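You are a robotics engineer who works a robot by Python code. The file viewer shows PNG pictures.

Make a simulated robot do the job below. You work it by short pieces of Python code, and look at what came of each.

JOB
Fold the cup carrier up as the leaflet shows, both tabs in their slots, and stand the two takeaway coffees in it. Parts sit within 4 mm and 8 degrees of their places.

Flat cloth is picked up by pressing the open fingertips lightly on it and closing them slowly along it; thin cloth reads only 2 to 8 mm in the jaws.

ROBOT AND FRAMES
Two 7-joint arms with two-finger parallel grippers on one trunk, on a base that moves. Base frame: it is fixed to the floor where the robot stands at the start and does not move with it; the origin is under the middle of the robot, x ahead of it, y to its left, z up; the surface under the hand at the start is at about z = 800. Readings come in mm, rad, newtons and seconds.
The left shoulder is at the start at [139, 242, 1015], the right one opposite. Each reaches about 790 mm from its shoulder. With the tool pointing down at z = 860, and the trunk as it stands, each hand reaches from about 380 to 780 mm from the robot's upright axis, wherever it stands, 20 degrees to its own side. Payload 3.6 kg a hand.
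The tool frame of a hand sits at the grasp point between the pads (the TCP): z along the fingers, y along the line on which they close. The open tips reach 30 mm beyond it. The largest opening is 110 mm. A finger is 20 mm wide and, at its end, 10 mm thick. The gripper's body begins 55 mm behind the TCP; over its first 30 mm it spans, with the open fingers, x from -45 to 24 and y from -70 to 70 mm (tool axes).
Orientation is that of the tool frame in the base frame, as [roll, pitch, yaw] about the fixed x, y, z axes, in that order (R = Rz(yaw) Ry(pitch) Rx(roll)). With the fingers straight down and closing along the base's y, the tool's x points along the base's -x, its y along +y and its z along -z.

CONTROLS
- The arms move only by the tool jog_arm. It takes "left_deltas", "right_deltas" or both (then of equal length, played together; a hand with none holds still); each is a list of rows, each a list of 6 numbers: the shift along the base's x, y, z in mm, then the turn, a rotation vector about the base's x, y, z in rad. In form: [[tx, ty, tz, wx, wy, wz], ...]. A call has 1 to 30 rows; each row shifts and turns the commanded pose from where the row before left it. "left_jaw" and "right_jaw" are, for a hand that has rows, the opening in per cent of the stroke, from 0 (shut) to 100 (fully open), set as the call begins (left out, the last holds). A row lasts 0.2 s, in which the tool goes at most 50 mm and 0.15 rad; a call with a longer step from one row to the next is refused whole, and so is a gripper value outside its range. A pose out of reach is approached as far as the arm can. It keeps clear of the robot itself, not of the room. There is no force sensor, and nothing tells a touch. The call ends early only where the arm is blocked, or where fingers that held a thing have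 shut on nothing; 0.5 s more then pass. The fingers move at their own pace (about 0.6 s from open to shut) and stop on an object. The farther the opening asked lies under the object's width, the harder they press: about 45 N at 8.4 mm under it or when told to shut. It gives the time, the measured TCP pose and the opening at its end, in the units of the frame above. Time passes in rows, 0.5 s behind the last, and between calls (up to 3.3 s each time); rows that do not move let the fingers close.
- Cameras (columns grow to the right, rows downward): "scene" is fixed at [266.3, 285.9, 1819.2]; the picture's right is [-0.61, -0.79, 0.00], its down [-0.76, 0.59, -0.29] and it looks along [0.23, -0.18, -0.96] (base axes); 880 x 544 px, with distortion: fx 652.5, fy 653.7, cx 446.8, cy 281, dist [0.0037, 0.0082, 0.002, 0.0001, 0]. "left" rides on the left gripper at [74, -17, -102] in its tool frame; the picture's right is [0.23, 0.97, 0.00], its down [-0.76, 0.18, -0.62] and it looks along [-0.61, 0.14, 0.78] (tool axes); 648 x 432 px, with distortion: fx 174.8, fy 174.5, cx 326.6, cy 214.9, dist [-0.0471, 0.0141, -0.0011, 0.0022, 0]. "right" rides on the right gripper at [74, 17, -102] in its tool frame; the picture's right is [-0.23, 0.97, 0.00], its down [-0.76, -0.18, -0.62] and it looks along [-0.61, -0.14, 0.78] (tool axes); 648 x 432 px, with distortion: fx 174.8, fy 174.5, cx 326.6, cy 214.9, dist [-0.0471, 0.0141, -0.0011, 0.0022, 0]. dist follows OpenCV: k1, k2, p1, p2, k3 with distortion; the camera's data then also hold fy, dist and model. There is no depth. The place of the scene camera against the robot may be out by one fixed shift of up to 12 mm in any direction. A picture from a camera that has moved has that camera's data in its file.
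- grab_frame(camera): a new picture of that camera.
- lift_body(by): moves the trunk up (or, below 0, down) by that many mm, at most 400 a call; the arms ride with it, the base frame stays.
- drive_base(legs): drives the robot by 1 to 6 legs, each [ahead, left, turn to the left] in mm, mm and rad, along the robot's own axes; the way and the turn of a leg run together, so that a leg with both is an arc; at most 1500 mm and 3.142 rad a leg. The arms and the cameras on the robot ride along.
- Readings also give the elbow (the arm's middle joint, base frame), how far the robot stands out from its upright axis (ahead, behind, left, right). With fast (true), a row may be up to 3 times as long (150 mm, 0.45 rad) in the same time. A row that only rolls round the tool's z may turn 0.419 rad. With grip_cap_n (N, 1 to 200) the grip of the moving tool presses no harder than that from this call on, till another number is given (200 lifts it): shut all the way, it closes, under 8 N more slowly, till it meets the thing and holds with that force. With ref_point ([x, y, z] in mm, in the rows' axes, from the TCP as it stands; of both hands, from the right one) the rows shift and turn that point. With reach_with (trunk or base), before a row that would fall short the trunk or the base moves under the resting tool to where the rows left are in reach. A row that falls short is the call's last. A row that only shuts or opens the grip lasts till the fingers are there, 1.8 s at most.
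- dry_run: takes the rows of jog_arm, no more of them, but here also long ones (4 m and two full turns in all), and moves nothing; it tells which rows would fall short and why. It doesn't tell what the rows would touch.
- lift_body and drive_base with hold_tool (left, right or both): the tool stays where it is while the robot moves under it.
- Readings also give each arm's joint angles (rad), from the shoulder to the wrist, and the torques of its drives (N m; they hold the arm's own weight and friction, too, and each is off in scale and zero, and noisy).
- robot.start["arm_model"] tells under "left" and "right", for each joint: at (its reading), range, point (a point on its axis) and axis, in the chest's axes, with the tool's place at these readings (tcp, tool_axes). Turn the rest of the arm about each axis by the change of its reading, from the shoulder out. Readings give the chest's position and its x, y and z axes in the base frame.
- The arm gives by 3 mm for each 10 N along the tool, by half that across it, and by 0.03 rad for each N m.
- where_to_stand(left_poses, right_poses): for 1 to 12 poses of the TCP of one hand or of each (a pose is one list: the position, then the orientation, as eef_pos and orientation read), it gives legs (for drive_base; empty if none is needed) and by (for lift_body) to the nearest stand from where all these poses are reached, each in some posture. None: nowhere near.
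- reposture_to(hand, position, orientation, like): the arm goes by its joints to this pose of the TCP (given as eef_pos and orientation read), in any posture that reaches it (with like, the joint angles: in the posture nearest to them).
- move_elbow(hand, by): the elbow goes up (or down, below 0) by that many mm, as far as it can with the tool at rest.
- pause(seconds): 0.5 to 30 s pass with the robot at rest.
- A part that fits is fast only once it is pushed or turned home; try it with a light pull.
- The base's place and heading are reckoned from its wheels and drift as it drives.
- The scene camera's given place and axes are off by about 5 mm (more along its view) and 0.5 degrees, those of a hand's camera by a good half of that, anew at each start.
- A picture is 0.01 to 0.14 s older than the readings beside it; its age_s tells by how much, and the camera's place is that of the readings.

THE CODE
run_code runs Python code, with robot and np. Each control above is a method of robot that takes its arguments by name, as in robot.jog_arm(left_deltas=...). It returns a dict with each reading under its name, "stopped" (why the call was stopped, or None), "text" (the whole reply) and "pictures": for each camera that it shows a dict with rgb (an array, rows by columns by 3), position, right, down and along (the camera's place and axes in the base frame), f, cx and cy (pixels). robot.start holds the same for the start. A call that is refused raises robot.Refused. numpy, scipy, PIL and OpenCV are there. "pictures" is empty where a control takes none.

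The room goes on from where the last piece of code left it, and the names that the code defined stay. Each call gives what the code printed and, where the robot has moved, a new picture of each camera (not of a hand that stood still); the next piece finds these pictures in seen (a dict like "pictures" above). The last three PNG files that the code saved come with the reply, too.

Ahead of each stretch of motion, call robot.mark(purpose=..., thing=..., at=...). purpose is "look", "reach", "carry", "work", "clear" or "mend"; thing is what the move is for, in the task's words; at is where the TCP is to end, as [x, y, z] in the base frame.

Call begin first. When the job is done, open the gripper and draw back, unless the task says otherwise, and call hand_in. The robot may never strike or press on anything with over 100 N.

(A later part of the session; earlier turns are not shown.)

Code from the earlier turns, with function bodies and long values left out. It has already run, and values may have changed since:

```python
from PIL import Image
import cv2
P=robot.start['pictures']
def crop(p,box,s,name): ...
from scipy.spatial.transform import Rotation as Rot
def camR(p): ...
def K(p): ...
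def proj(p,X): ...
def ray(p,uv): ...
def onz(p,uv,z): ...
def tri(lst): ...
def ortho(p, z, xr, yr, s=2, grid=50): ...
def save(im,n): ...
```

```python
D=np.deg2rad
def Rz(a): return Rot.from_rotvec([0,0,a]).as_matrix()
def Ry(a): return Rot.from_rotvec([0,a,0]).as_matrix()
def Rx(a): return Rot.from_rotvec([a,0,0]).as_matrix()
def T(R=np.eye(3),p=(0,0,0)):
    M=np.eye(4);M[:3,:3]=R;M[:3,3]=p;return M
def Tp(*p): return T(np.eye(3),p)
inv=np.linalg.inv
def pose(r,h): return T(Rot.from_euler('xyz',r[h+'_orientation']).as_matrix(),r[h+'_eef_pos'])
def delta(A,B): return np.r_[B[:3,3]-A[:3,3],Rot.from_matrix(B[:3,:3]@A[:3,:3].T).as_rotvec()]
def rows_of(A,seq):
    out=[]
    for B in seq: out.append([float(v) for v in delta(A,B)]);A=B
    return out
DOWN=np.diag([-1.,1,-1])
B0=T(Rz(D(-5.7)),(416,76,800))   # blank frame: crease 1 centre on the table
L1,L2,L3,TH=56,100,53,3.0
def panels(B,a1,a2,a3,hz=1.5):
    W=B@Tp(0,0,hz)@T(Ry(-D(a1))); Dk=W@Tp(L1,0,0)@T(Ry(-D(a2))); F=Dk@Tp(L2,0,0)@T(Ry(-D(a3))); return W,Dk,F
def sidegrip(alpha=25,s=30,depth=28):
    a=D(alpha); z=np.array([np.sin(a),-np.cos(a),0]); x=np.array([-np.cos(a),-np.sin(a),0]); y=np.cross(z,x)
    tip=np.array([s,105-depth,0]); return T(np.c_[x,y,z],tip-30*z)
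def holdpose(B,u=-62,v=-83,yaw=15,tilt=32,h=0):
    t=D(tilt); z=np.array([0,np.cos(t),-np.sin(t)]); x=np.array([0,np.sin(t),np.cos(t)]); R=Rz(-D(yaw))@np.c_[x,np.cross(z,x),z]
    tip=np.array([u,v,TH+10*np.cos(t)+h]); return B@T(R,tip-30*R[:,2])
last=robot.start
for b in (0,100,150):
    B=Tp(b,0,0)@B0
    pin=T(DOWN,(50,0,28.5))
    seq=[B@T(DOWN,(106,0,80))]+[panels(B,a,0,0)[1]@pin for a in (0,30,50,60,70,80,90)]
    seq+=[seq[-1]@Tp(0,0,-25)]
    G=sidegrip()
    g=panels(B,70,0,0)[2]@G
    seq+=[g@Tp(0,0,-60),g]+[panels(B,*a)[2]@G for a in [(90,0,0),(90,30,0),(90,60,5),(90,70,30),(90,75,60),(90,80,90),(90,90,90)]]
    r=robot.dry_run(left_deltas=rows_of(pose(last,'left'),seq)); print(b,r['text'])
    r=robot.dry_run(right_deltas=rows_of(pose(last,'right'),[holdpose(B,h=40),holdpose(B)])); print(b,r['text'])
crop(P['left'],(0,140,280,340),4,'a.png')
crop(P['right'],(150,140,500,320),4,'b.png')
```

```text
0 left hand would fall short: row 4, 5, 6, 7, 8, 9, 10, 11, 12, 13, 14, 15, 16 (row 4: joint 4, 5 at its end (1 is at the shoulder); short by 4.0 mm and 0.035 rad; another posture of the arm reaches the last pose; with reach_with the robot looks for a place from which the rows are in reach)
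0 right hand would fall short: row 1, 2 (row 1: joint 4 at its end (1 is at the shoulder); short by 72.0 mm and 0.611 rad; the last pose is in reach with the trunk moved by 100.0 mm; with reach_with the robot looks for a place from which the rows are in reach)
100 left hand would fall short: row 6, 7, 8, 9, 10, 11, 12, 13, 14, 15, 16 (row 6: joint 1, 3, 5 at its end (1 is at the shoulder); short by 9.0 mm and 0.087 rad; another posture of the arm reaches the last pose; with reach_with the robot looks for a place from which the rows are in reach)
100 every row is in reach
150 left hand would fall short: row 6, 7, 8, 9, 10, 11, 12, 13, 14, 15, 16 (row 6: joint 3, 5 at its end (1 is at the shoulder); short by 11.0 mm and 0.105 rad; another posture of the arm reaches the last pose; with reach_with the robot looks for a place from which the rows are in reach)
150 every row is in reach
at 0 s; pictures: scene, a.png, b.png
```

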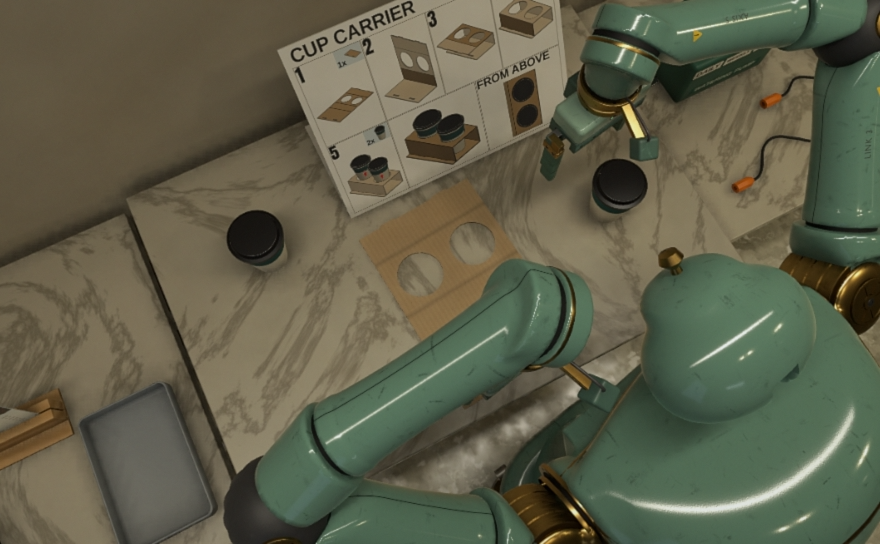

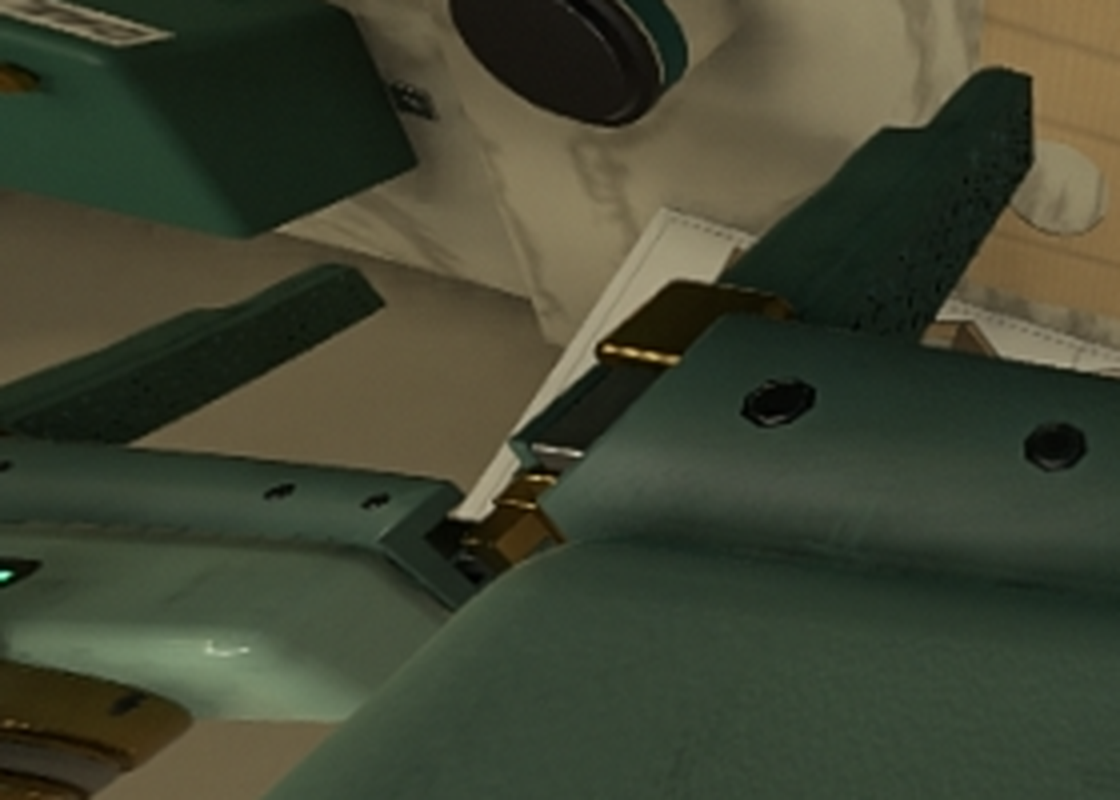

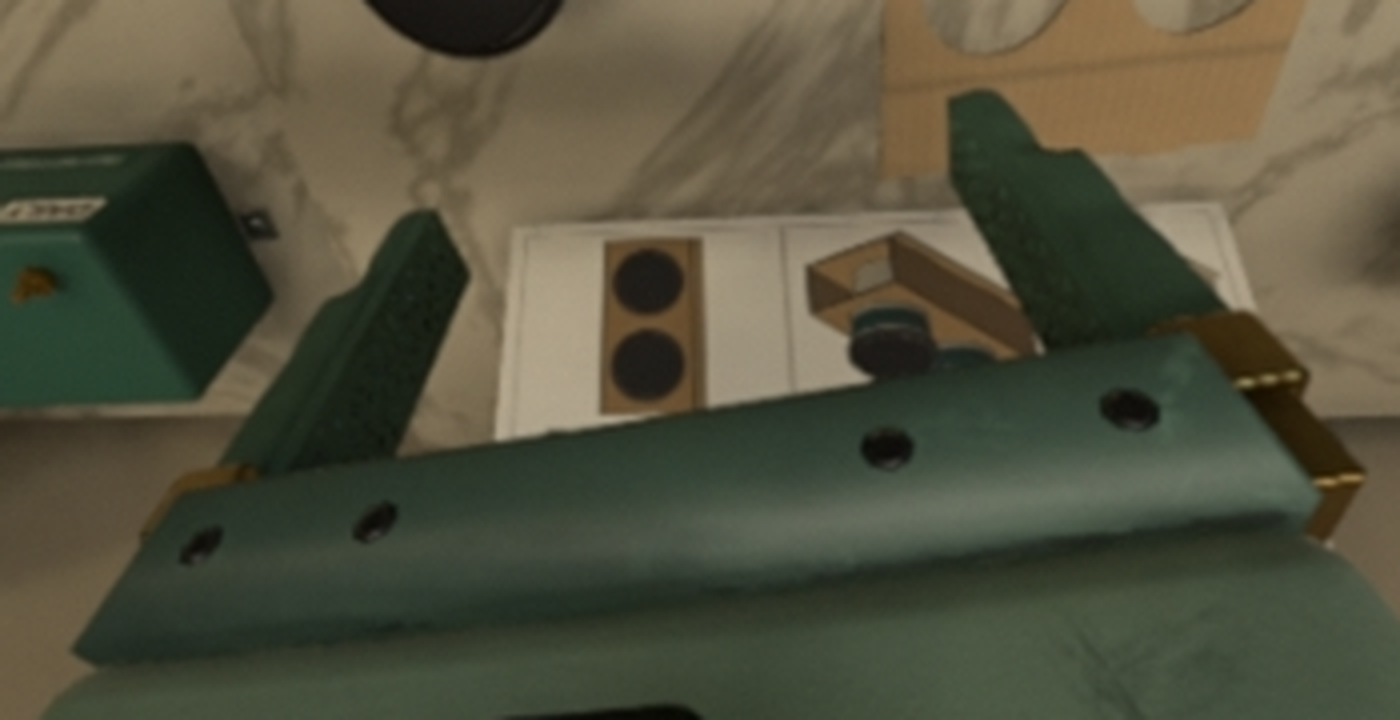

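```python
from scipy.optimize import least_squares
AM=robot.start['arm_model']
def rodr(ax,a):
    ax=ax/np.linalg.norm(ax);Kx=np.array([[0,-ax[2],ax[1]],[ax[2],0,-ax[0]],[-ax[1],ax[0],0]]);return np.eye(3)+np.sin(a)*Kx+(1-np.cos(a))*Kx@Kx
def chest(r): return T(np.array(r['chest axes']).T,r['chest position'])
AMn={h:{k:np.array(v,float) for k,v in AM[h].items()} for h in AM}
def fk(h,q,C,full=False):
    m=AMn[h];M=C.copy();pts=[];axs=[]
    for i in range(7):
        p=m['point'][i];pts.append(M[:3,:3]@p+M[:3,3]);axs.append(M[:3,:3]@m['axis'][i])
        R=rodr(m['axis'][i],q[i]-m['at'][i]);M=M@T(R,p-R@p)
    E=M@T(m['tool_axes'].T,m['tcp'])
    return (E,np.array(pts),np.array(axs)) if full else E
C0=chest(robot.start)
print(fk('left',robot.start['left_joint angles'],C0))
def ik(h,Tg,q0,C,it=60,center=0.05):
    q=np.array(q0,float);rg=AMn[h]['range']
    for k in range(it):
        E,pts,axs=fk(h,q,C,True);e=delta(E,Tg);e[:3]/=300
        J=np.r_[np.cross(axs,E[:3,3]-pts).T/300,axs.T]
        Jp=J.T@inv(J@J.T+1e-4*np.eye(6))
        g=np.exp(-np.clip(q-rg[:,0],-.3,9)/0.2)-np.exp(-np.clip(rg[:,1]-q,-.3,9)/0.2)
        n=np.linalg.svd(J)[2][-1]
        dq=Jp@e+n*np.clip(n@g*0.5,-center,center)*(k<it-4)
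        q+=dq*min(1,0.3/max(np.abs(dq).max(),1e-9))
    E,pts,axs=fk(h,q,C,True);e=delta(E,Tg)
    return q,np.linalg.norm(e[:3])+300*np.linalg.norm(e[3:]),pts
def margin(h,q): rg=AMn[h]['range'];return np.minimum(q-rg[:,0],rg[:,1]-q).min()
def interp(A,B,s):
    d=delta(A,B);return T(Rot.from_rotvec(d[3:]*s).as_matrix()@A[:3,:3],A[:3,3]+d[:3]*s)
def track(h,seq,q0,C,pr=True,n=4):
    q=np.array(q0,float);A=fk(h,q,C);ms=[]
    for i,Bq in enumerate(seq):
        for s in np.linspace(0,1,n+1)[1:]: q,e,pts=ik(h,interp(A,Bq,s),q,C,it=10)
        A=Bq;ms.append(margin(h,q))
        if pr: print(i,q,'err %.1f m %.2f'%(e,margin(h,q)),'elb',pts[3].round(),'wr',pts[5].round())
    return q,ms
def wrap(q): return (q+np.pi)%(2*np.pi)-np.pi
def sols(h,Tg,C,N=24):
    rs=np.random.RandomState(0);rg=AMn[h]['range'];out=[]
    for i in range(N):
        q,e,_=ik(h,Tg,rs.uniform(rg[:,0],rg[:,1]),C,it=40);q,e,pts=ik(h,Tg,wrap(q),C,it=60)
        if e<1 and margin(h,q)>0 and not any(np.abs(q-o).max()<0.4 for o in out): out.append(q);print(q,'m %.2f'%margin(h,q),pts[3].round())
    return out
b=150;C=Tp(-b,0,0)@C0;B=B0
seq1=[B@T(DOWN,(106,0,80))]+[panels(B,a,0,0)[1]@pin for a in (0,30,50,60,70,80,90)]
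g=panels(B,70,0,0)[2]@G
seq2=[g@Tp(0,0,-60),g]+[panels(B,*a)[2]@G for a in [(90,0,0),(90,30,0),(90,60,5),(90,70,30),(90,75,60),(90,80,90),(90,90,90)]]
track('left',seq1+seq2,last['left_joint angles'],C)
print('pinch');s1=sols('left',seq1[1],C)
print('pinch90');s1b=sols('left',seq1[-1],C)
print('side');s2=sols('left',g,C)
print('final');s3=sols('left',seq2[-1],C)
track('right',[holdpose(B,h=40),holdpose(B)],last['right_joint angles'],C)
```

```text
[[  -1.     -0.     -0.    312.46]
 [  -0.      1.     -0.    153.44]
 [   0.     -0.     -1.   1125.07]
 [   0.      0.      0.      1.  ]]
0 [ 2.16  0.09 -1.9   0.91 -1.75  1.8  -3.04] err 0.0 m -0.04 elb [ 294.  245. 1082.] wr [ 521.   66. 1070.]
1 [ 2.09  0.09 -1.96  0.94 -1.7   1.66 -2.97] err 0.0 m 0.03 elb [ 298.  245. 1062.] wr [ 521.   66. 1020.]
2 [ 2.23  0.38 -1.9   1.69 -2.19  1.36 -2.23] err 0.0 m 0.66 elb [ 276.  333. 1101.] wr [ 399.   78. 1044.]
3 [ 2.38  0.41 -2.07  2.04 -2.63  1.34 -1.73] err 0.0 m 0.23 elb [ 258.  345. 1138.] wr [ 317.   86. 1023.]
4 [ 2.56  0.29 -2.29  2.18 -2.85  1.34 -1.35] err 0.0 m 0.01 elb [ 243.  312. 1184.] wr [ 280.   90. 1003.]
5 [ 2.73  0.03 -2.52  2.29 -3.06  1.43 -0.91] err 0.0 m -0.19 elb [ 219.  234. 1227.] wr [248.  93. 976.]
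6 [ 2.84 -0.36 -2.7   2.36 -3.15  1.61 -0.51] err 0.0 m -0.29 elb [ 183.  122. 1230.] wr [220.  96. 944.]
7 [ 2.79 -0.59 -2.76  2.38 -3.19  1.91 -0.42] err 0.0 m -0.33 elb [ 171.   60. 1193.] wr [199.  98. 907.]
8 [ 2.2   0.45 -3.    1.18 -5.79  2.42  0.21] err 0.0 m -2.93 elb [ 267.  376. 1068.] wr [472. 403. 865.]
9 [ 2.21  0.56 -2.66  1.3  -5.7   1.94  0.51] err 0.0 m -2.84 elb [ 255.  397. 1071.] wr [475. 348. 889.]
10 [ 2.25  0.69 -2.59  1.48 -5.91  1.95  0.13] err 0.0 m -3.05 elb [ 232.  430. 1076.] wr [444. 351. 894.]
11 [ 2.25  0.76 -2.55  1.56 -6.21  2.03 -0.41] err 0.0 m -3.34 elb [ 220.  447. 1071.] wr [425. 353. 890.]
12 [ 2.27  0.75 -2.63  1.6  -6.44  2.03 -1.05] err 0.0 m -3.58 elb [ 220.  444. 1076.] wr [414. 354. 881.]
13 [ 2.38  0.71 -2.73  1.64 -6.47  1.84 -1.55] err 0.0 m -3.61 elb [ 219.  436. 1102.] wr [412. 354. 903.]
14 [ 2.52  0.71 -2.84  1.76 -6.37  1.51 -1.97] err 0.0 m -3.51 elb [ 203.  438. 1132.] wr [392. 356. 928.]
15 [ 2.66  0.61 -3.06  1.91 -6.03  1.23 -2.65] err 0.0 m -3.16 elb [ 196.  419. 1170.] wr [356. 360. 937.]
16 [ 2.64  0.62 -3.07  1.95 -5.92  1.14 -2.88] err 0.0 m -3.05 elb [ 199.  421. 1164.] wr [344. 361. 920.]
pinch
[ 2.09  0.09 -1.96  0.94 -1.7   1.66 -2.97] m 0.03 [ 298.  245. 1062.]
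[ 1.44 -0.39  0.07  0.94  1.   -2.83  1.36] m 0.01 [260. 125. 911.]
[ 1.9   0.13 -1.53  0.94  2.17 -1.95  1.35] m 0.53 [ 302.  254. 1013.]
pinch90
[ 0.22 -0.32 -0.47  2.38  2.42  0.92  2.89] m 0.08 [-21. 132. 722.]
[ 2.38  0.1  -2.45  2.38  1.07 -2.42 -2.83] m 0.12 [ 277.  256. 1137.]
[ 1.26  0.55 -1.4   2.38  1.96  1.98 -2.48] m 0.13 [215. 381. 848.]
[ 1.1   0.51 -1.25  2.38  0.01 -1.87  1.78] m 0.13 [192. 372. 815.]
[ 0.64  0.26 -0.82  2.38 -0.25 -1.45  1.17] m 0.13 [ 99. 302. 728.]
side
[ 1.03  0.35 -0.13  1.3  -1.31  1.61  1.8 ] m 0.75 [198. 345. 806.]
[ 1.75  0.82 -1.73  1.3   0.14  1.45  1.02] m 0.83 [218. 451. 974.]
[ 1.05  0.06  0.27  1.3   2.55 -1.97 -0.06] m 0.32 [212. 269. 797.]
[ 1.77  0.82 -1.76  1.3  -2.15 -1.46 -1.3 ] m 0.71 [219. 451. 977.]
[-1.03  2.47  0.73  1.3   0.48  1.75  0.66] m 0.10 [ 243.  422. 1046.]
[ 1.42  0.79 -1.16  1.3  -0.24  1.34  1.31] m 1.19 [204. 446. 913.]
final
[ 0.7   0.81 -0.24  1.95 -1.71  1.73 -1.56] m 0.57 [ 93. 463. 818.]
[ 2.36 -0.29  2.46  1.95  0.54  2.4   2.32] m 0.10 [ 272.  171. 1127.]
[ 1.64  1.23 -1.56  1.95 -0.87  1.08 -1.77] m 0.57 [115. 527. 981.]
[ 0.68  0.28  0.18  1.95  2.73 -2.64 -2.95] m 0.06 [116. 334. 744.]
[ 2.36 -0.28  2.47  1.95 -0.8  -2.38  0.99] m 0.10 [ 272.  173. 1128.]
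[ 0.88  1.06 -0.6   1.95  2.58 -1.4   2.37] m 0.28 [ 96. 506. 884.]
[-0.55  2.32  0.26  1.95 -2.49 -1.    1.08] m 0.25 [ 175.  467. 1130.]
0 [ 1.56  0.84 -1.36  2.29 -2.26  0.81  0.11] err 0.0 m 0.23 elb [ 207. -454.  942.] wr [ 280. -175.  968.]
1 [ 1.46  0.83 -1.39  2.25 -2.34  0.75  0.09] err 0.0 m 0.26 elb [ 199. -453.  919.] wr [ 280. -175.  928.]
at 0 s; pictures: none, as the robot has not moved
```

```python
def holdL(B,u=-62,v=83,yaw=10,tilt=35,h=0):
    t=D(tilt); z=np.array([0,-np.cos(t),-np.sin(t)]); x=np.array([0,-np.sin(t),np.cos(t)]); R=Rz(D(yaw))@np.c_[x,np.cross(z,x),z]
    tip=np.array([u,v,TH+10*np.cos(t)+h]); return B@T(R,tip-30*R[:,2])
for b,l in ((100,60),(130,100),(160,120)):
    B=Tp(b,-l,0)@B0
    g=panels(B,70,0,0)[2]@G
    seqL=[holdL(B,h=40),holdL(B),holdL(B,h=40)@Tp(0,0,-50),g@Tp(0,0,-60),g]+[panels(B,*a)[2]@G for a in [(90,0,0),(90,30,0),(90,60,5),(90,70,30),(90,75,60),(90,80,90),(90,90,90)]]
    r=robot.dry_run(left_deltas=rows_of(pose(last,'left'),seqL)); print(b,l,r['text'])
    for pv in (0,-96):
        pin=T(DOWN,(50,pv,28.5))
        seqR=[B@T(DOWN,(106,pv,80))]+[panels(B,a,0,0)[1]@pin for a in (0,30,50,60,65,70,75,80,85,90)]
        r=robot.dry_run(right_deltas=rows_of(pose(last,'right'),seqR)); print(b,l,pv,r['text'])
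    if b==130:
        track('left',seqL,last['left_joint angles'],C0)
        pin=T(DOWN,(50,0,28.5));seqR=[B@T(DOWN,(106,0,80))]+[panels(B,a,0,0)[1]@pin for a in (0,30,50,60,65,70,75,80,85,90)]
        track('right',seqR,last['right_joint angles'],C0)
```

```text
100 60 left hand would fall short: row 4, 5, 6, 7, 8, 9, 10 (row 4: joint 7 at its end (1 is at the shoulder); short by 43.0 mm and 0.925 rad; another posture of the arm reaches the last pose; with reach_with the robot looks for a place from which the rows are in reach)
100 60 0 right hand would fall short: row 10, 11 (row 10: joint 2, 5 at its end (1 is at the shoulder); short by 6.0 mm and 0.052 rad; another posture of the arm reaches the last pose; with reach_with the robot looks for a place from which the rows are in reach)
100 60 -96 right hand would fall short: row 10, 11 (row 10: joint 2, 5 at its end (1 is at the shoulder); short by 6.0 mm and 0.052 rad; the last pose is in reach with the trunk moved by 50.0 mm; with reach_with the robot looks for a place from which the rows are in reach)
130 100 left hand would fall short: row 4, 5, 6, 7, 8, 9, 10 (row 4: joint 7 at its end (1 is at the shoulder); short by 42.0 mm and 0.89 rad; another posture of the arm reaches the last pose; with reach_with the robot looks for a place from which the rows are in reach)
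130 100 0 right hand would fall short: row 11 (row 11: joint 2, 5 at its end (1 is at the shoulder); short by 11.0 mm and 0.105 rad; another posture of the arm reaches the last pose; with reach_with the robot looks for a place from which the rows are in reach)
130 100 -96 right hand would fall short: row 7, 8, 9, 10, 11 (row 7: joint 3, 5 at its end (1 is at the shoulder); short by 4.0 mm and 0.035 rad; another posture of the arm reaches the last pose; with reach_with the robot looks for a place from which the rows are in reach)
0 [ 1.36  0.94 -1.04  2.13 -1.66  1.08 -0.81] err 0.0 m 0.38 elb [320. 480. 921.] wr [479. 244. 977.]
1 [ 1.28  0.94 -1.08  2.1  -1.68  1.01 -0.87] err 0.0 m 0.41 elb [313. 479. 906.] wr [479. 244. 937.]
2 [ 1.39  1.06 -0.98  2.14 -1.52  1.14 -0.92] err 0.0 m 0.37 elb [296. 503. 943.] wr [ 476.  285. 1006.]
3 [ 0.92  0.31 -0.19  1.43 -1.28  1.47 -4.47] err 0.0 m -1.46 elb [327. 334. 782.] wr [602. 303. 865.]
4 [ 0.95  0.09 -0.09  1.48 -1.55  1.49 -4.34] err 0.0 m -1.34 elb [339. 269. 776.] wr [605. 248. 889.]
5 [ 0.86  0.08 -0.05  1.64 -1.55  1.62 -4.65] err 0.0 m -1.64 elb [318. 266. 759.] wr [574. 251. 895.]
6 [ 0.8   0.12 -0.08  1.72 -1.56  1.85 -5.23] err 0.0 m -2.23 elb [303. 278. 750.] wr [555. 253. 890.]
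7 [ 0.78  0.29 -0.23  1.76 -1.56  1.99 -5.98] err 0.0 m -2.97 elb [293. 325. 755.] wr [544. 254. 881.]
8 [ 0.88  0.48 -0.42  1.8  -1.57  1.94 -6.58] err 0.0 m -3.58 elb [306. 376. 787.] wr [542. 254. 903.]
9 [ 0.96  0.65 -0.57  1.92 -1.57  1.71 -7.02] err 0.0 m -4.02 elb [308. 419. 820.] wr [522. 256. 928.]
10 [ 0.99  0.82 -0.69  2.07 -1.57  1.35 -7.36] err 0.0 m -4.36 elb [294. 458. 849.] wr [486. 260. 937.]
11 [ 0.97  0.87 -0.74  2.1  -1.57  1.2  -7.49] err 0.0 m -4.48 elb [283. 468. 853.] wr [474. 261. 921.]
0 [ 2.14  0.08 -1.82  0.99 -1.83  1.82 -2.74] err 0.0 m 0.26 elb [ 445. -237. 1079.] wr [ 652.  -35. 1070.]
1 [ 2.05  0.09 -1.84  1.01 -1.84  1.72 -2.68] err 0.0 m 0.32 elb [ 450. -239. 1052.] wr [ 652.  -35. 1020.]
2 [ 2.23  0.25 -1.87  1.66 -2.27  1.55 -2.02] err 0.0 m 0.59 elb [ 435. -290. 1103.] wr [ 529.  -22. 1044.]
3 [ 2.44  0.17 -2.07  1.96 -2.55  1.54 -1.56] err 0.0 m 0.31 elb [ 415. -268. 1159.] wr [ 447.  -14. 1023.]
4 [ 2.57  0.03 -2.21  2.07 -2.66  1.57 -1.29] err 0.0 m 0.20 elb [ 396. -228. 1193.] wr [ 410.  -10. 1003.]
5 [ 2.63 -0.05 -2.27  2.12 -2.71  1.61 -1.17] err 0.0 m 0.15 elb [ 385. -203. 1205.] wr [394.  -9. 990.]
6 [ 2.67 -0.14 -2.31  2.15 -2.76  1.67 -1.06] err 0.0 m 0.10 elb [ 373. -175. 1212.] wr [378.  -7. 976.]
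7 [ 2.7  -0.24 -2.35  2.18 -2.8   1.75 -0.97] err 0.0 m 0.06 elb [ 362. -147. 1213.] wr [363.  -6. 960.]
8 [ 2.72 -0.34 -2.38  2.2  -2.84  1.84 -0.91] err 0.0 m 0.02 elb [ 352. -119. 1210.] wr [350.  -4. 944.]
9 [ 2.73 -0.43 -2.41  2.21 -2.88  1.95 -0.87] err 0.0 m -0.03 elb [ 343.  -93. 1201.] wr [339.  -3. 926.]
10 [ 2.72 -0.52 -2.44  2.21 -2.92  2.07 -0.85] err 0.0 m -0.12 elb [ 336.  -70. 1189.] wr [329.  -2. 908.]
160 120 left hand would fall short: row 4, 5, 6, 7, 8, 9, 10 (row 4: joint 7 at its end (1 is at the shoulder); short by 42.0 mm and 0.908 rad; another posture of the arm reaches the last pose; with reach_with the robot looks for a place from which the rows are in reach)
160 120 0 right hand would fall short: row 11 (row 11: joint 2, 5 at its end (1 is at the shoulder); short by 11.0 mm and 0.105 rad; another posture of the arm reaches the last pose; with reach_with the robot looks for a place from which the rows are in reach)
160 120 -96 right hand would fall short: row 7, 8, 9, 10, 11 (row 7: joint 3, 5 at its end (1 is at the shoulder); short by 10.0 mm and 0.105 rad; another posture of the arm reaches the last pose; with reach_with the robot looks for a place from which the rows are in reach)
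at 0 s; pictures: scene
```

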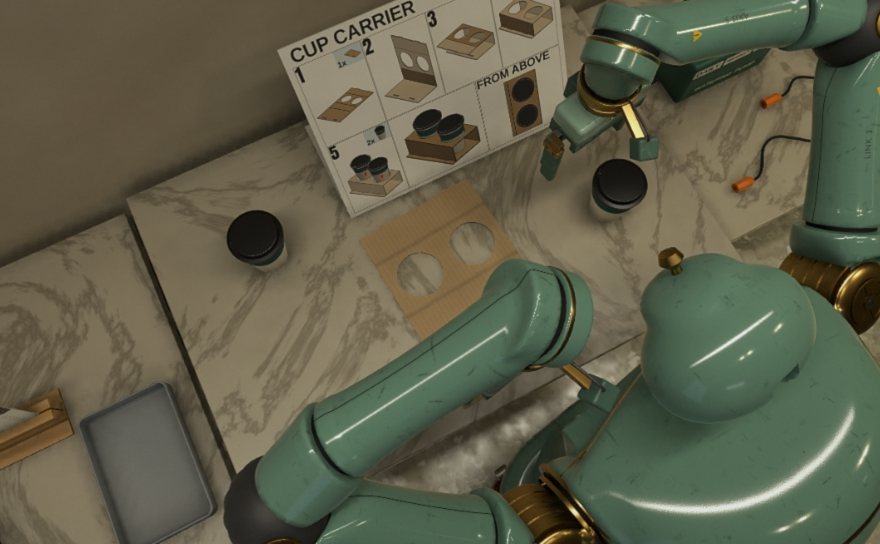

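```python
LOG=[]
def snap(r,tag,cams=('scene','left','right')):
    pics={c:robot.grab_frame(camera=c)['pictures'][c] for c in cams}
    LOG.append(dict(tag=tag,r=r,pics=pics));return pics
LOG.append(dict(tag='start',r=robot.start,pics=P))
robot.mark(purpose='reach',thing='cup carrier',at=[348,-20,1053])
last=robot.drive_base(legs=[[-130,100,0]])
print(last['text'])
S=snap(last,'driven')
save(ortho(S['scene'],802,(270,660),(-70,220),3.2,grid=20),'a.png')
save(ortho(S['right'],802,(270,660),(-70,220),3.2,grid=20),'b.png')
```

```text
clock: 1.8
left_eef_pos: [188.3, 251.1, 1123.7]
left_orientation: [-3.138, -0.002, 3.14]
left_gripper_width: 109.9
left_joint angles: [2.606, 0.668, -1.159, 2.066, -1.604, 2.499, -2.416]
left_joint torques: [7.04, -1.28, 3.48, -4.26, 0.0, -0.18, 0.04]
left_elbow: [209.0, 509.4, 1191.2]
right_eef_pos: [350.4, -21.2, 1054.1]
right_orientation: [3.141, -0.001, 3.136]
right_gripper_width: 110.0
right_joint angles: [2.599, 0.545, -1.691, 1.765, -1.662, 2.096, -2.632]
right_joint torques: [14.53, -0.27, 7.19, -6.24, -0.22, -0.03, -0.01]
right_elbow: [232.0, -280.1, 1192.7]
trunk travel left (down, up): [-134.0, 629.0]
robot x, y, heading: [-125.5, 95.2, 0.0]
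stands out: [533.0, 312.0, 486.0, 442.0]
chest position: [-8.1, 98.5, 1021.8]
chest axes: [[0.943, -0.0033, -0.3327], [0.0033, 1.0, -0.0005], [0.3327, -0.0006, 0.943]]
at 2 s; pictures: scene, right, left, a.png, b.png
```

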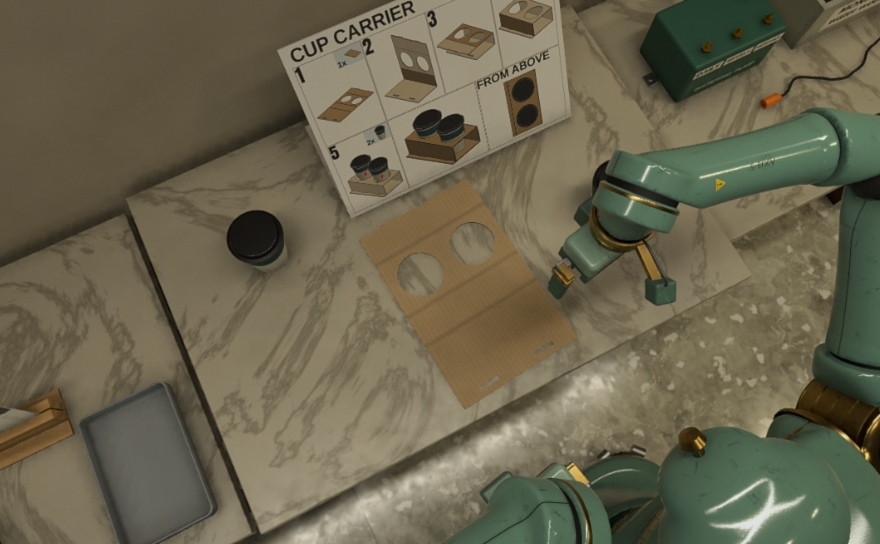

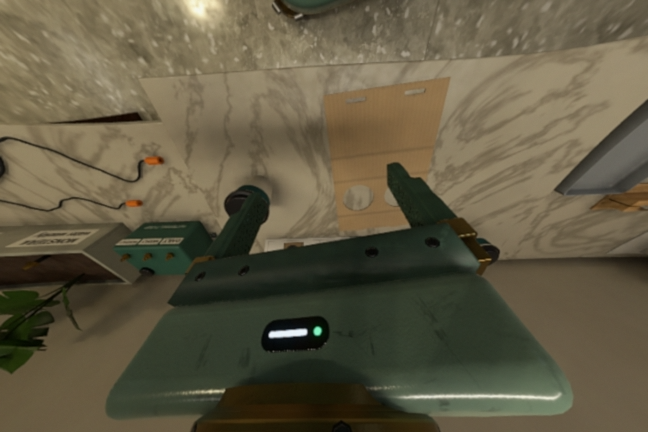

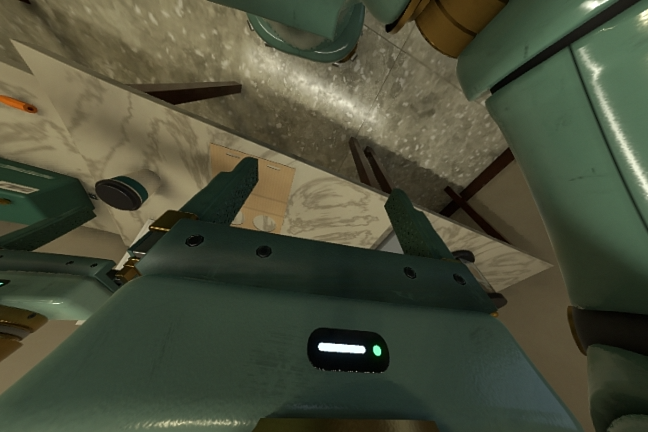

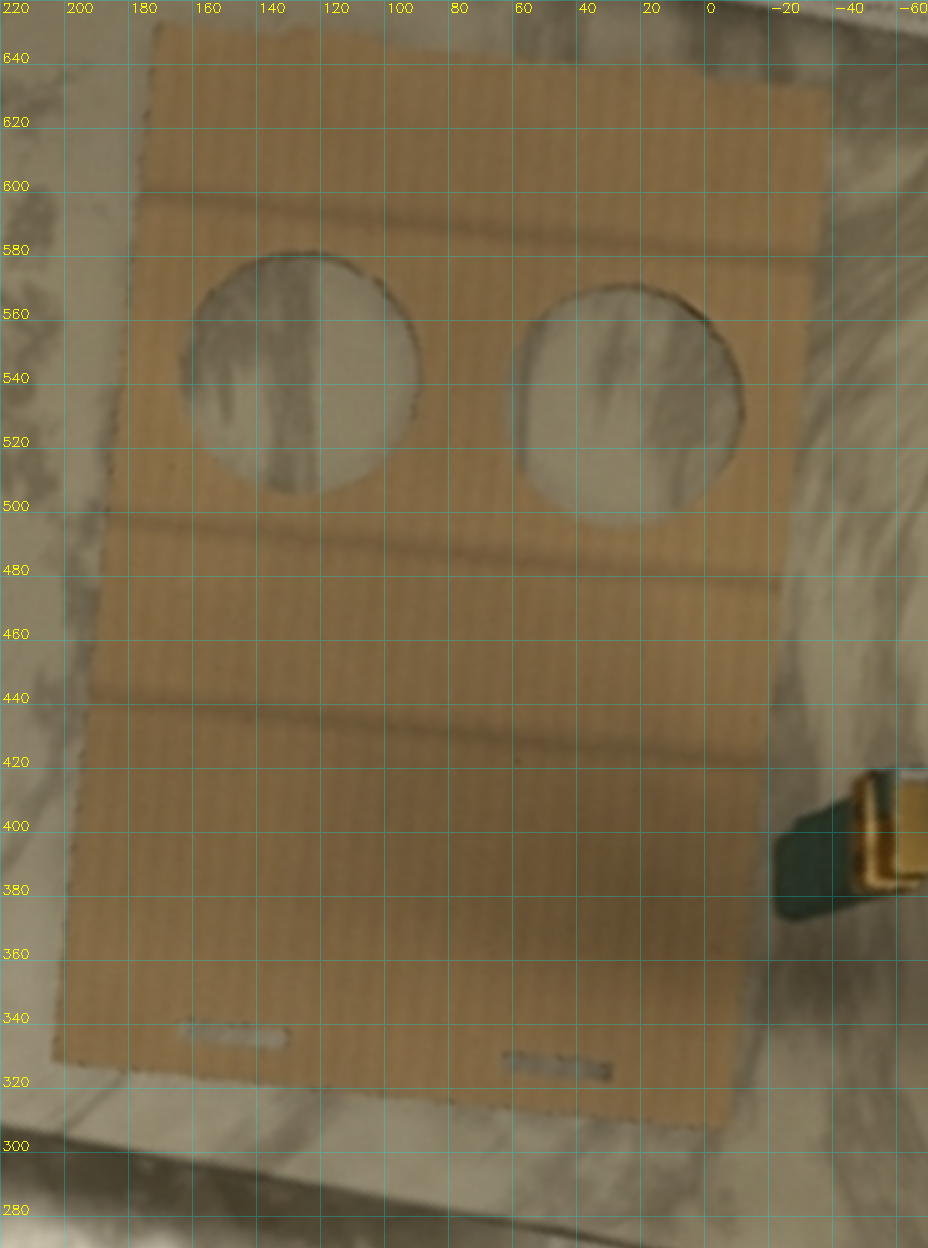

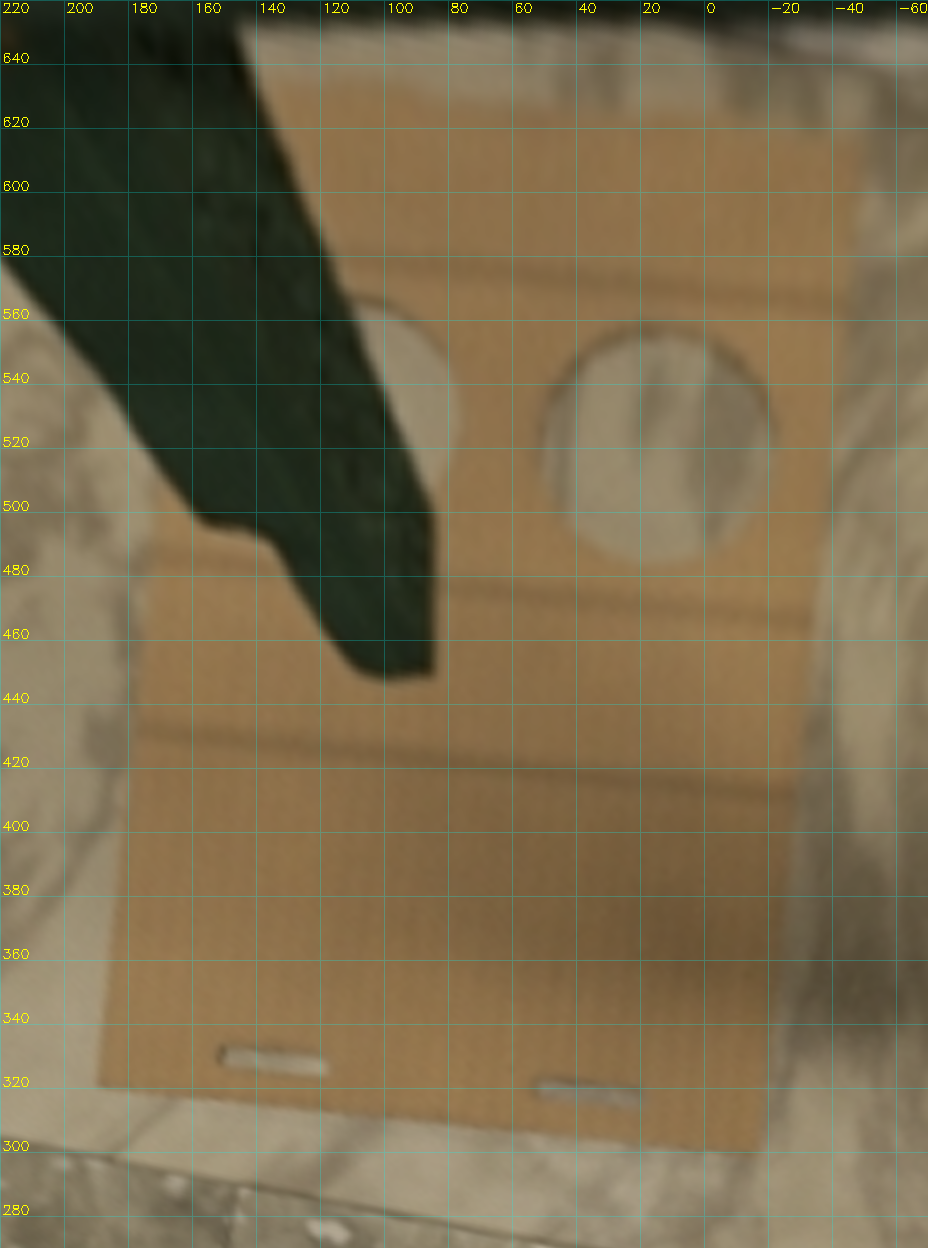

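```python
CMD={'left':pose(last,'left'),'right':pose(last,'right')}
def dense(way,blend=0.0,n=60):
    pts=[way[0]]
    segs=[]
    for i in range(len(way)-1):
        a=blend if i>0 else 0; b=1-blend if i<len(way)-2 else 1
        pts+=[interp(way[i],way[i+1],s) for s in np.linspace(a,b,n)[1:]]
        if blend and i<len(way)-2:
            A=interp(way[i],way[i+1],b);Cc=interp(way[i+1],way[i+2],blend)
            pts+=[interp(interp(A,way[i+1],s),interp(way[i+1],Cc,s),s) for s in np.linspace(0,1,n)[1:]]
    return pts
def cost(pts,v,w):
    d=np.array([delta(a,b) for a,b in zip(pts,pts[1:])]);return np.r_[0,np.cumsum(np.maximum(np.linalg.norm(d[:,:3],axis=1)/v,np.linalg.norm(d[:,3:],axis=1)/w)+1e-9)]
def sample(pts,c,N):
    sp=np.minimum(1,np.minimum(np.arange(N)+0.8,N-np.arange(N)-0.4)/2.0);s=np.cumsum(sp)/sp.sum()*c[-1];out=[]
    for x in s:
        f=np.interp(x,c,np.arange(len(c)));i=min(int(f),len(pts)-2);out.append(interp(pts[i],pts[i+1],f-i))
    return out
def plan(left=None,right=None,v=35,w=0.13,blend=0.0,nmin=1):
    W={h:dense([CMD[h]]+list(x),blend,n=max(3,120//len(x))) for h,x in (('left',left),('right',right)) if x is not None}
    Cs={h:cost(W[h],v,w) for h in W};N=max(nmin,int(np.ceil(max(c[-1] for c in Cs.values())+1.6)))
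    return {h:sample(W[h],Cs[h],N) for h in W},N
def report(hs=('left','right')):
    for h in hs:
        print(h,'pos',np.array(last[h+'_eef_pos']),'meas-cmd',(delta(CMD[h],pose(last,h))*[1,1,1,57.3,57.3,57.3]),'w',last[h+'_gripper_width'],'\n   q',np.array(last[h+'_joint angles']),'tq',np.array(last[h+'_joint torques']),'elb',last[h+'_elbow'])
    print('chest',last['chest position'],'t',last['clock'],'stopped',last['stopped'])
def go(left=None,right=None,v=35,w=0.13,blend=0.0,nmin=1,dry=False,pr=True,**kw):
    global last
    Sq,N=plan(left,right,v,w,blend,nmin)
    if dry:
        st=int(np.ceil(N/30));r=robot.dry_run(**{h+'_deltas':rows_of(CMD[h],Sq[h][::-1][::st][::-1]) for h in Sq});print(N,r['text']);return r
    for i in range(0,N,30):
        last=robot.jog_arm(**{h+'_deltas':rows_of(CMD[h],Sq[h][i:i+30]) for h in Sq},**kw)
        for h in Sq: CMD[h]=Sq[h][i:i+30][-1]
        if last['stopped']:
            print('STOPPED',last['text'])
            for h in Sq: CMD[h]=pose(last,h)
            break
    if pr: print('rows',N);report()
    return last
B0=T(Rz(D(-5.7)),(418,75,800))
tl=holdL(B0,h=45);tr=B0@T(DOWN,(106,0,80))
r=go([tl],[tr],dry=True)
if 'every row' in r['text']:
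    robot.mark(purpose='reach',thing='cup carrier',at=tr[:3,3].tolist())
    go([tl],[tr],left_jaw=25,right_jaw=50)
    S=snap(last,'hover')
```

```text
16 every row is in reach
rows 16
left pos [361.4 187.4 875.4] meas-cmd [-1.31 -0.85  2.   -0.12  0.04  0.08] w 27.5 
   q [ 1.35  0.95 -1.01  2.15 -1.67  1.1  -0.79] tq [11.06  2.66  6.49  1.53  0.29 -0.5   0.  ] elb [193.9, 579.4, 920.3]
right pos [523.2  61.8 880. ] meas-cmd [-0.28 -2.67  0.    0.03 -0.06  0.28] w 55.2 
   q [ 2.16  0.08 -1.85  1.01 -1.79  1.8  -2.73] tq [22.31  1.3   7.17 -4.94 -0.1   0.09 -0.09] elb [317.6, -143.0, 1085.2]
chest [-5.2, 97.5, 1021.4] t 6.0 stopped None
at 6 s; pictures: scene, right, left
```

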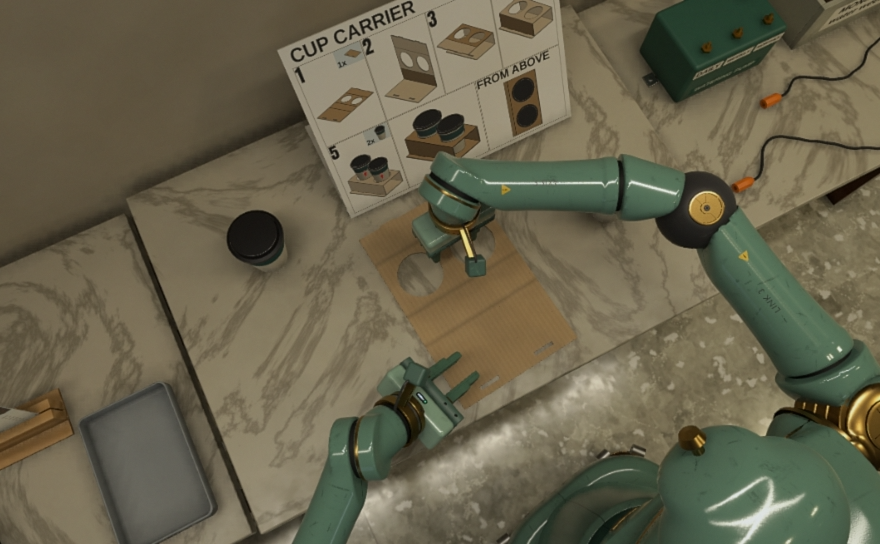

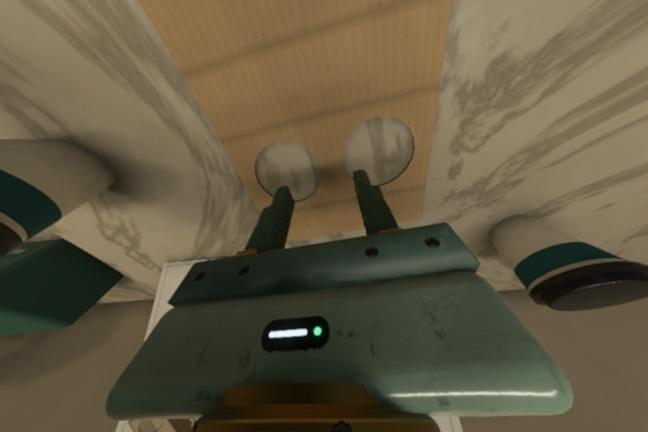

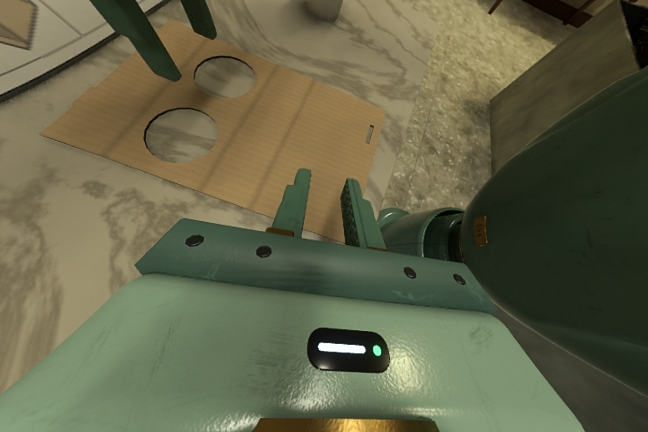

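```python
DIM=dict(L0=114,L1=56,L2=100,L3=51,tab=2.5,W=105,hr=37,hv=50.5,hu=50,su=101,sw=5.5,sl=16.5,tl=15,th=3.0,hz=1.5)
def xf(M,p): return np.atleast_2d(np.array(p,float))@M[:3,:3].T+M[:3,3]
def frames(B,a,d=None):
    d=d or DIM
    W=B@Tp(0,0,d['hz'])@T(Ry(-D(a[0]))); Dk=W@Tp(d['L1'],0,0)@T(Ry(-D(a[1]))); F=Dk@Tp(d['L2'],0,0)@T(Ry(-D(a[2]))); return [B@Tp(0,0,d['hz']),W,Dk,F]
def outlines(d=None):
    d=d or DIM;W=d['W'];o=[]
    rect=lambda u0,u1,v0,v1:[(u0,v0),(u1,v0),(u1,v1),(u0,v1),(u0,v0)]
    o.append((0,rect(-d['L0'],0,-W,W)))
    for s in (1,-1):
        o.append((0,rect(-d['su']-d['sw']/2,-d['su']+d['sw']/2,s*d['hv']-d['sl'],s*d['hv']+d['sl'])))
        o.append((2,[(d['hu']+d['hr']*np.cos(t),s*d['hv']+d['hr']*np.sin(t)) for t in np.linspace(0,2*np.pi,33)]))
    o.append((1,rect(0,d['L1'],-W,W)));o.append((2,rect(0,d['L2'],-W,W)))
    L=d['L3'];t=L+d['tab'];a=d['hv']+d['tl'];b=d['hv']-d['tl']
    o.append((3,[(0,-W),(L,-W),(L,-a),(t,-a),(t,-b),(L,-b),(L,b),(t,b),(t,a),(L,a),(L,W),(0,W)]))
    return o
def wire(B,a,d=None,faces=(1,)):
    d=d or DIM;F=frames(B,a,d);out=[]
    for k,pl in outlines(d):
        for f in faces:
            out.append((xf(F[k],[(u,v,f*d['th']-d['hz']) for u,v in pl]),(0,255,255) if f else (255,0,255)))
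    return out
def fingers(Tt,w):
    return [(xf(Tt,[(10,s*w/2,-20),(10,s*w/2,30),(-10,s*w/2,30),(-10,s*w/2,-20)]),(255,255,0)) for s in (1,-1)]
def overlay(p,lines,box,s,name=None,alpha=0.6,gain=1.0):
    im=np.array(Image.fromarray(np.clip(p['rgb']*gain,0,255).astype(np.uint8)).crop(box).resize((int((box[2]-box[0])*s),int((box[3]-box[1])*s)),Image.BICUBIC));ov=im.copy()
    for pl,col in lines:
        pl=np.concatenate([np.linspace(a,b,12) for a,b in zip(pl,pl[1:])]);uv=proj(p,pl)
        ok=(np.abs(uv)<1500).all(1);uv=((uv+0.5-box[:2])*s-0.5)*16
        for i in range(len(uv)-1):
            if ok[i] and ok[i+1]: cv2.line(ov,tuple(uv[i].astype(int).tolist()),tuple(uv[i+1].astype(int).tolist()),col,1,cv2.LINE_AA,4)
    im=cv2.addWeighted(im,1-alpha,ov,alpha,0)
    if name: save(im,name)
    return im
def hands(r): return fingers(pose(r,'left'),r['left_gripper_width'])+fingers(pose(r,'right'),r['right_gripper_width'])
ln=wire(B0,(0,0,0))+hands(last)
overlay(S['left'],ln,(30,0,400,250),4,'a.png');overlay(S['right'],ln,(130,0,470,260),4,'b.png');overlay(S['scene'],ln,(340,160,600,430),4,'c.png')
for e in LOG:
    for h in ('left','right'):
        p=e['pics'][h];M=inv(pose(e['r'],h))@T(camR(p).T,p['position']);print(e['tag'],h,M[:3,3],Rot.from_matrix(M[:3,:3]).as_euler('xyz',degrees=True))
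```

```text
start left [  73.36  -17.   -101.8 ] [-38.61  -0.03  76.99]
start right [  74.82   16.21 -103.59] [-38.57   0.16 103.2 ]
driven left [  75.28  -17.09 -103.69] [-38.64   0.12  76.89]
driven right [  71.79   15.86 -102.32] [-38.64  -0.05 103.02]
hover left [  74.02  -15.85 -102.8 ] [-38.57   0.17  77.06]
hover right [  71.44   17.28 -102.56] [-38.54  -0.09 103.19]
at 6 s; pictures: a.png, b.png, c.png
```

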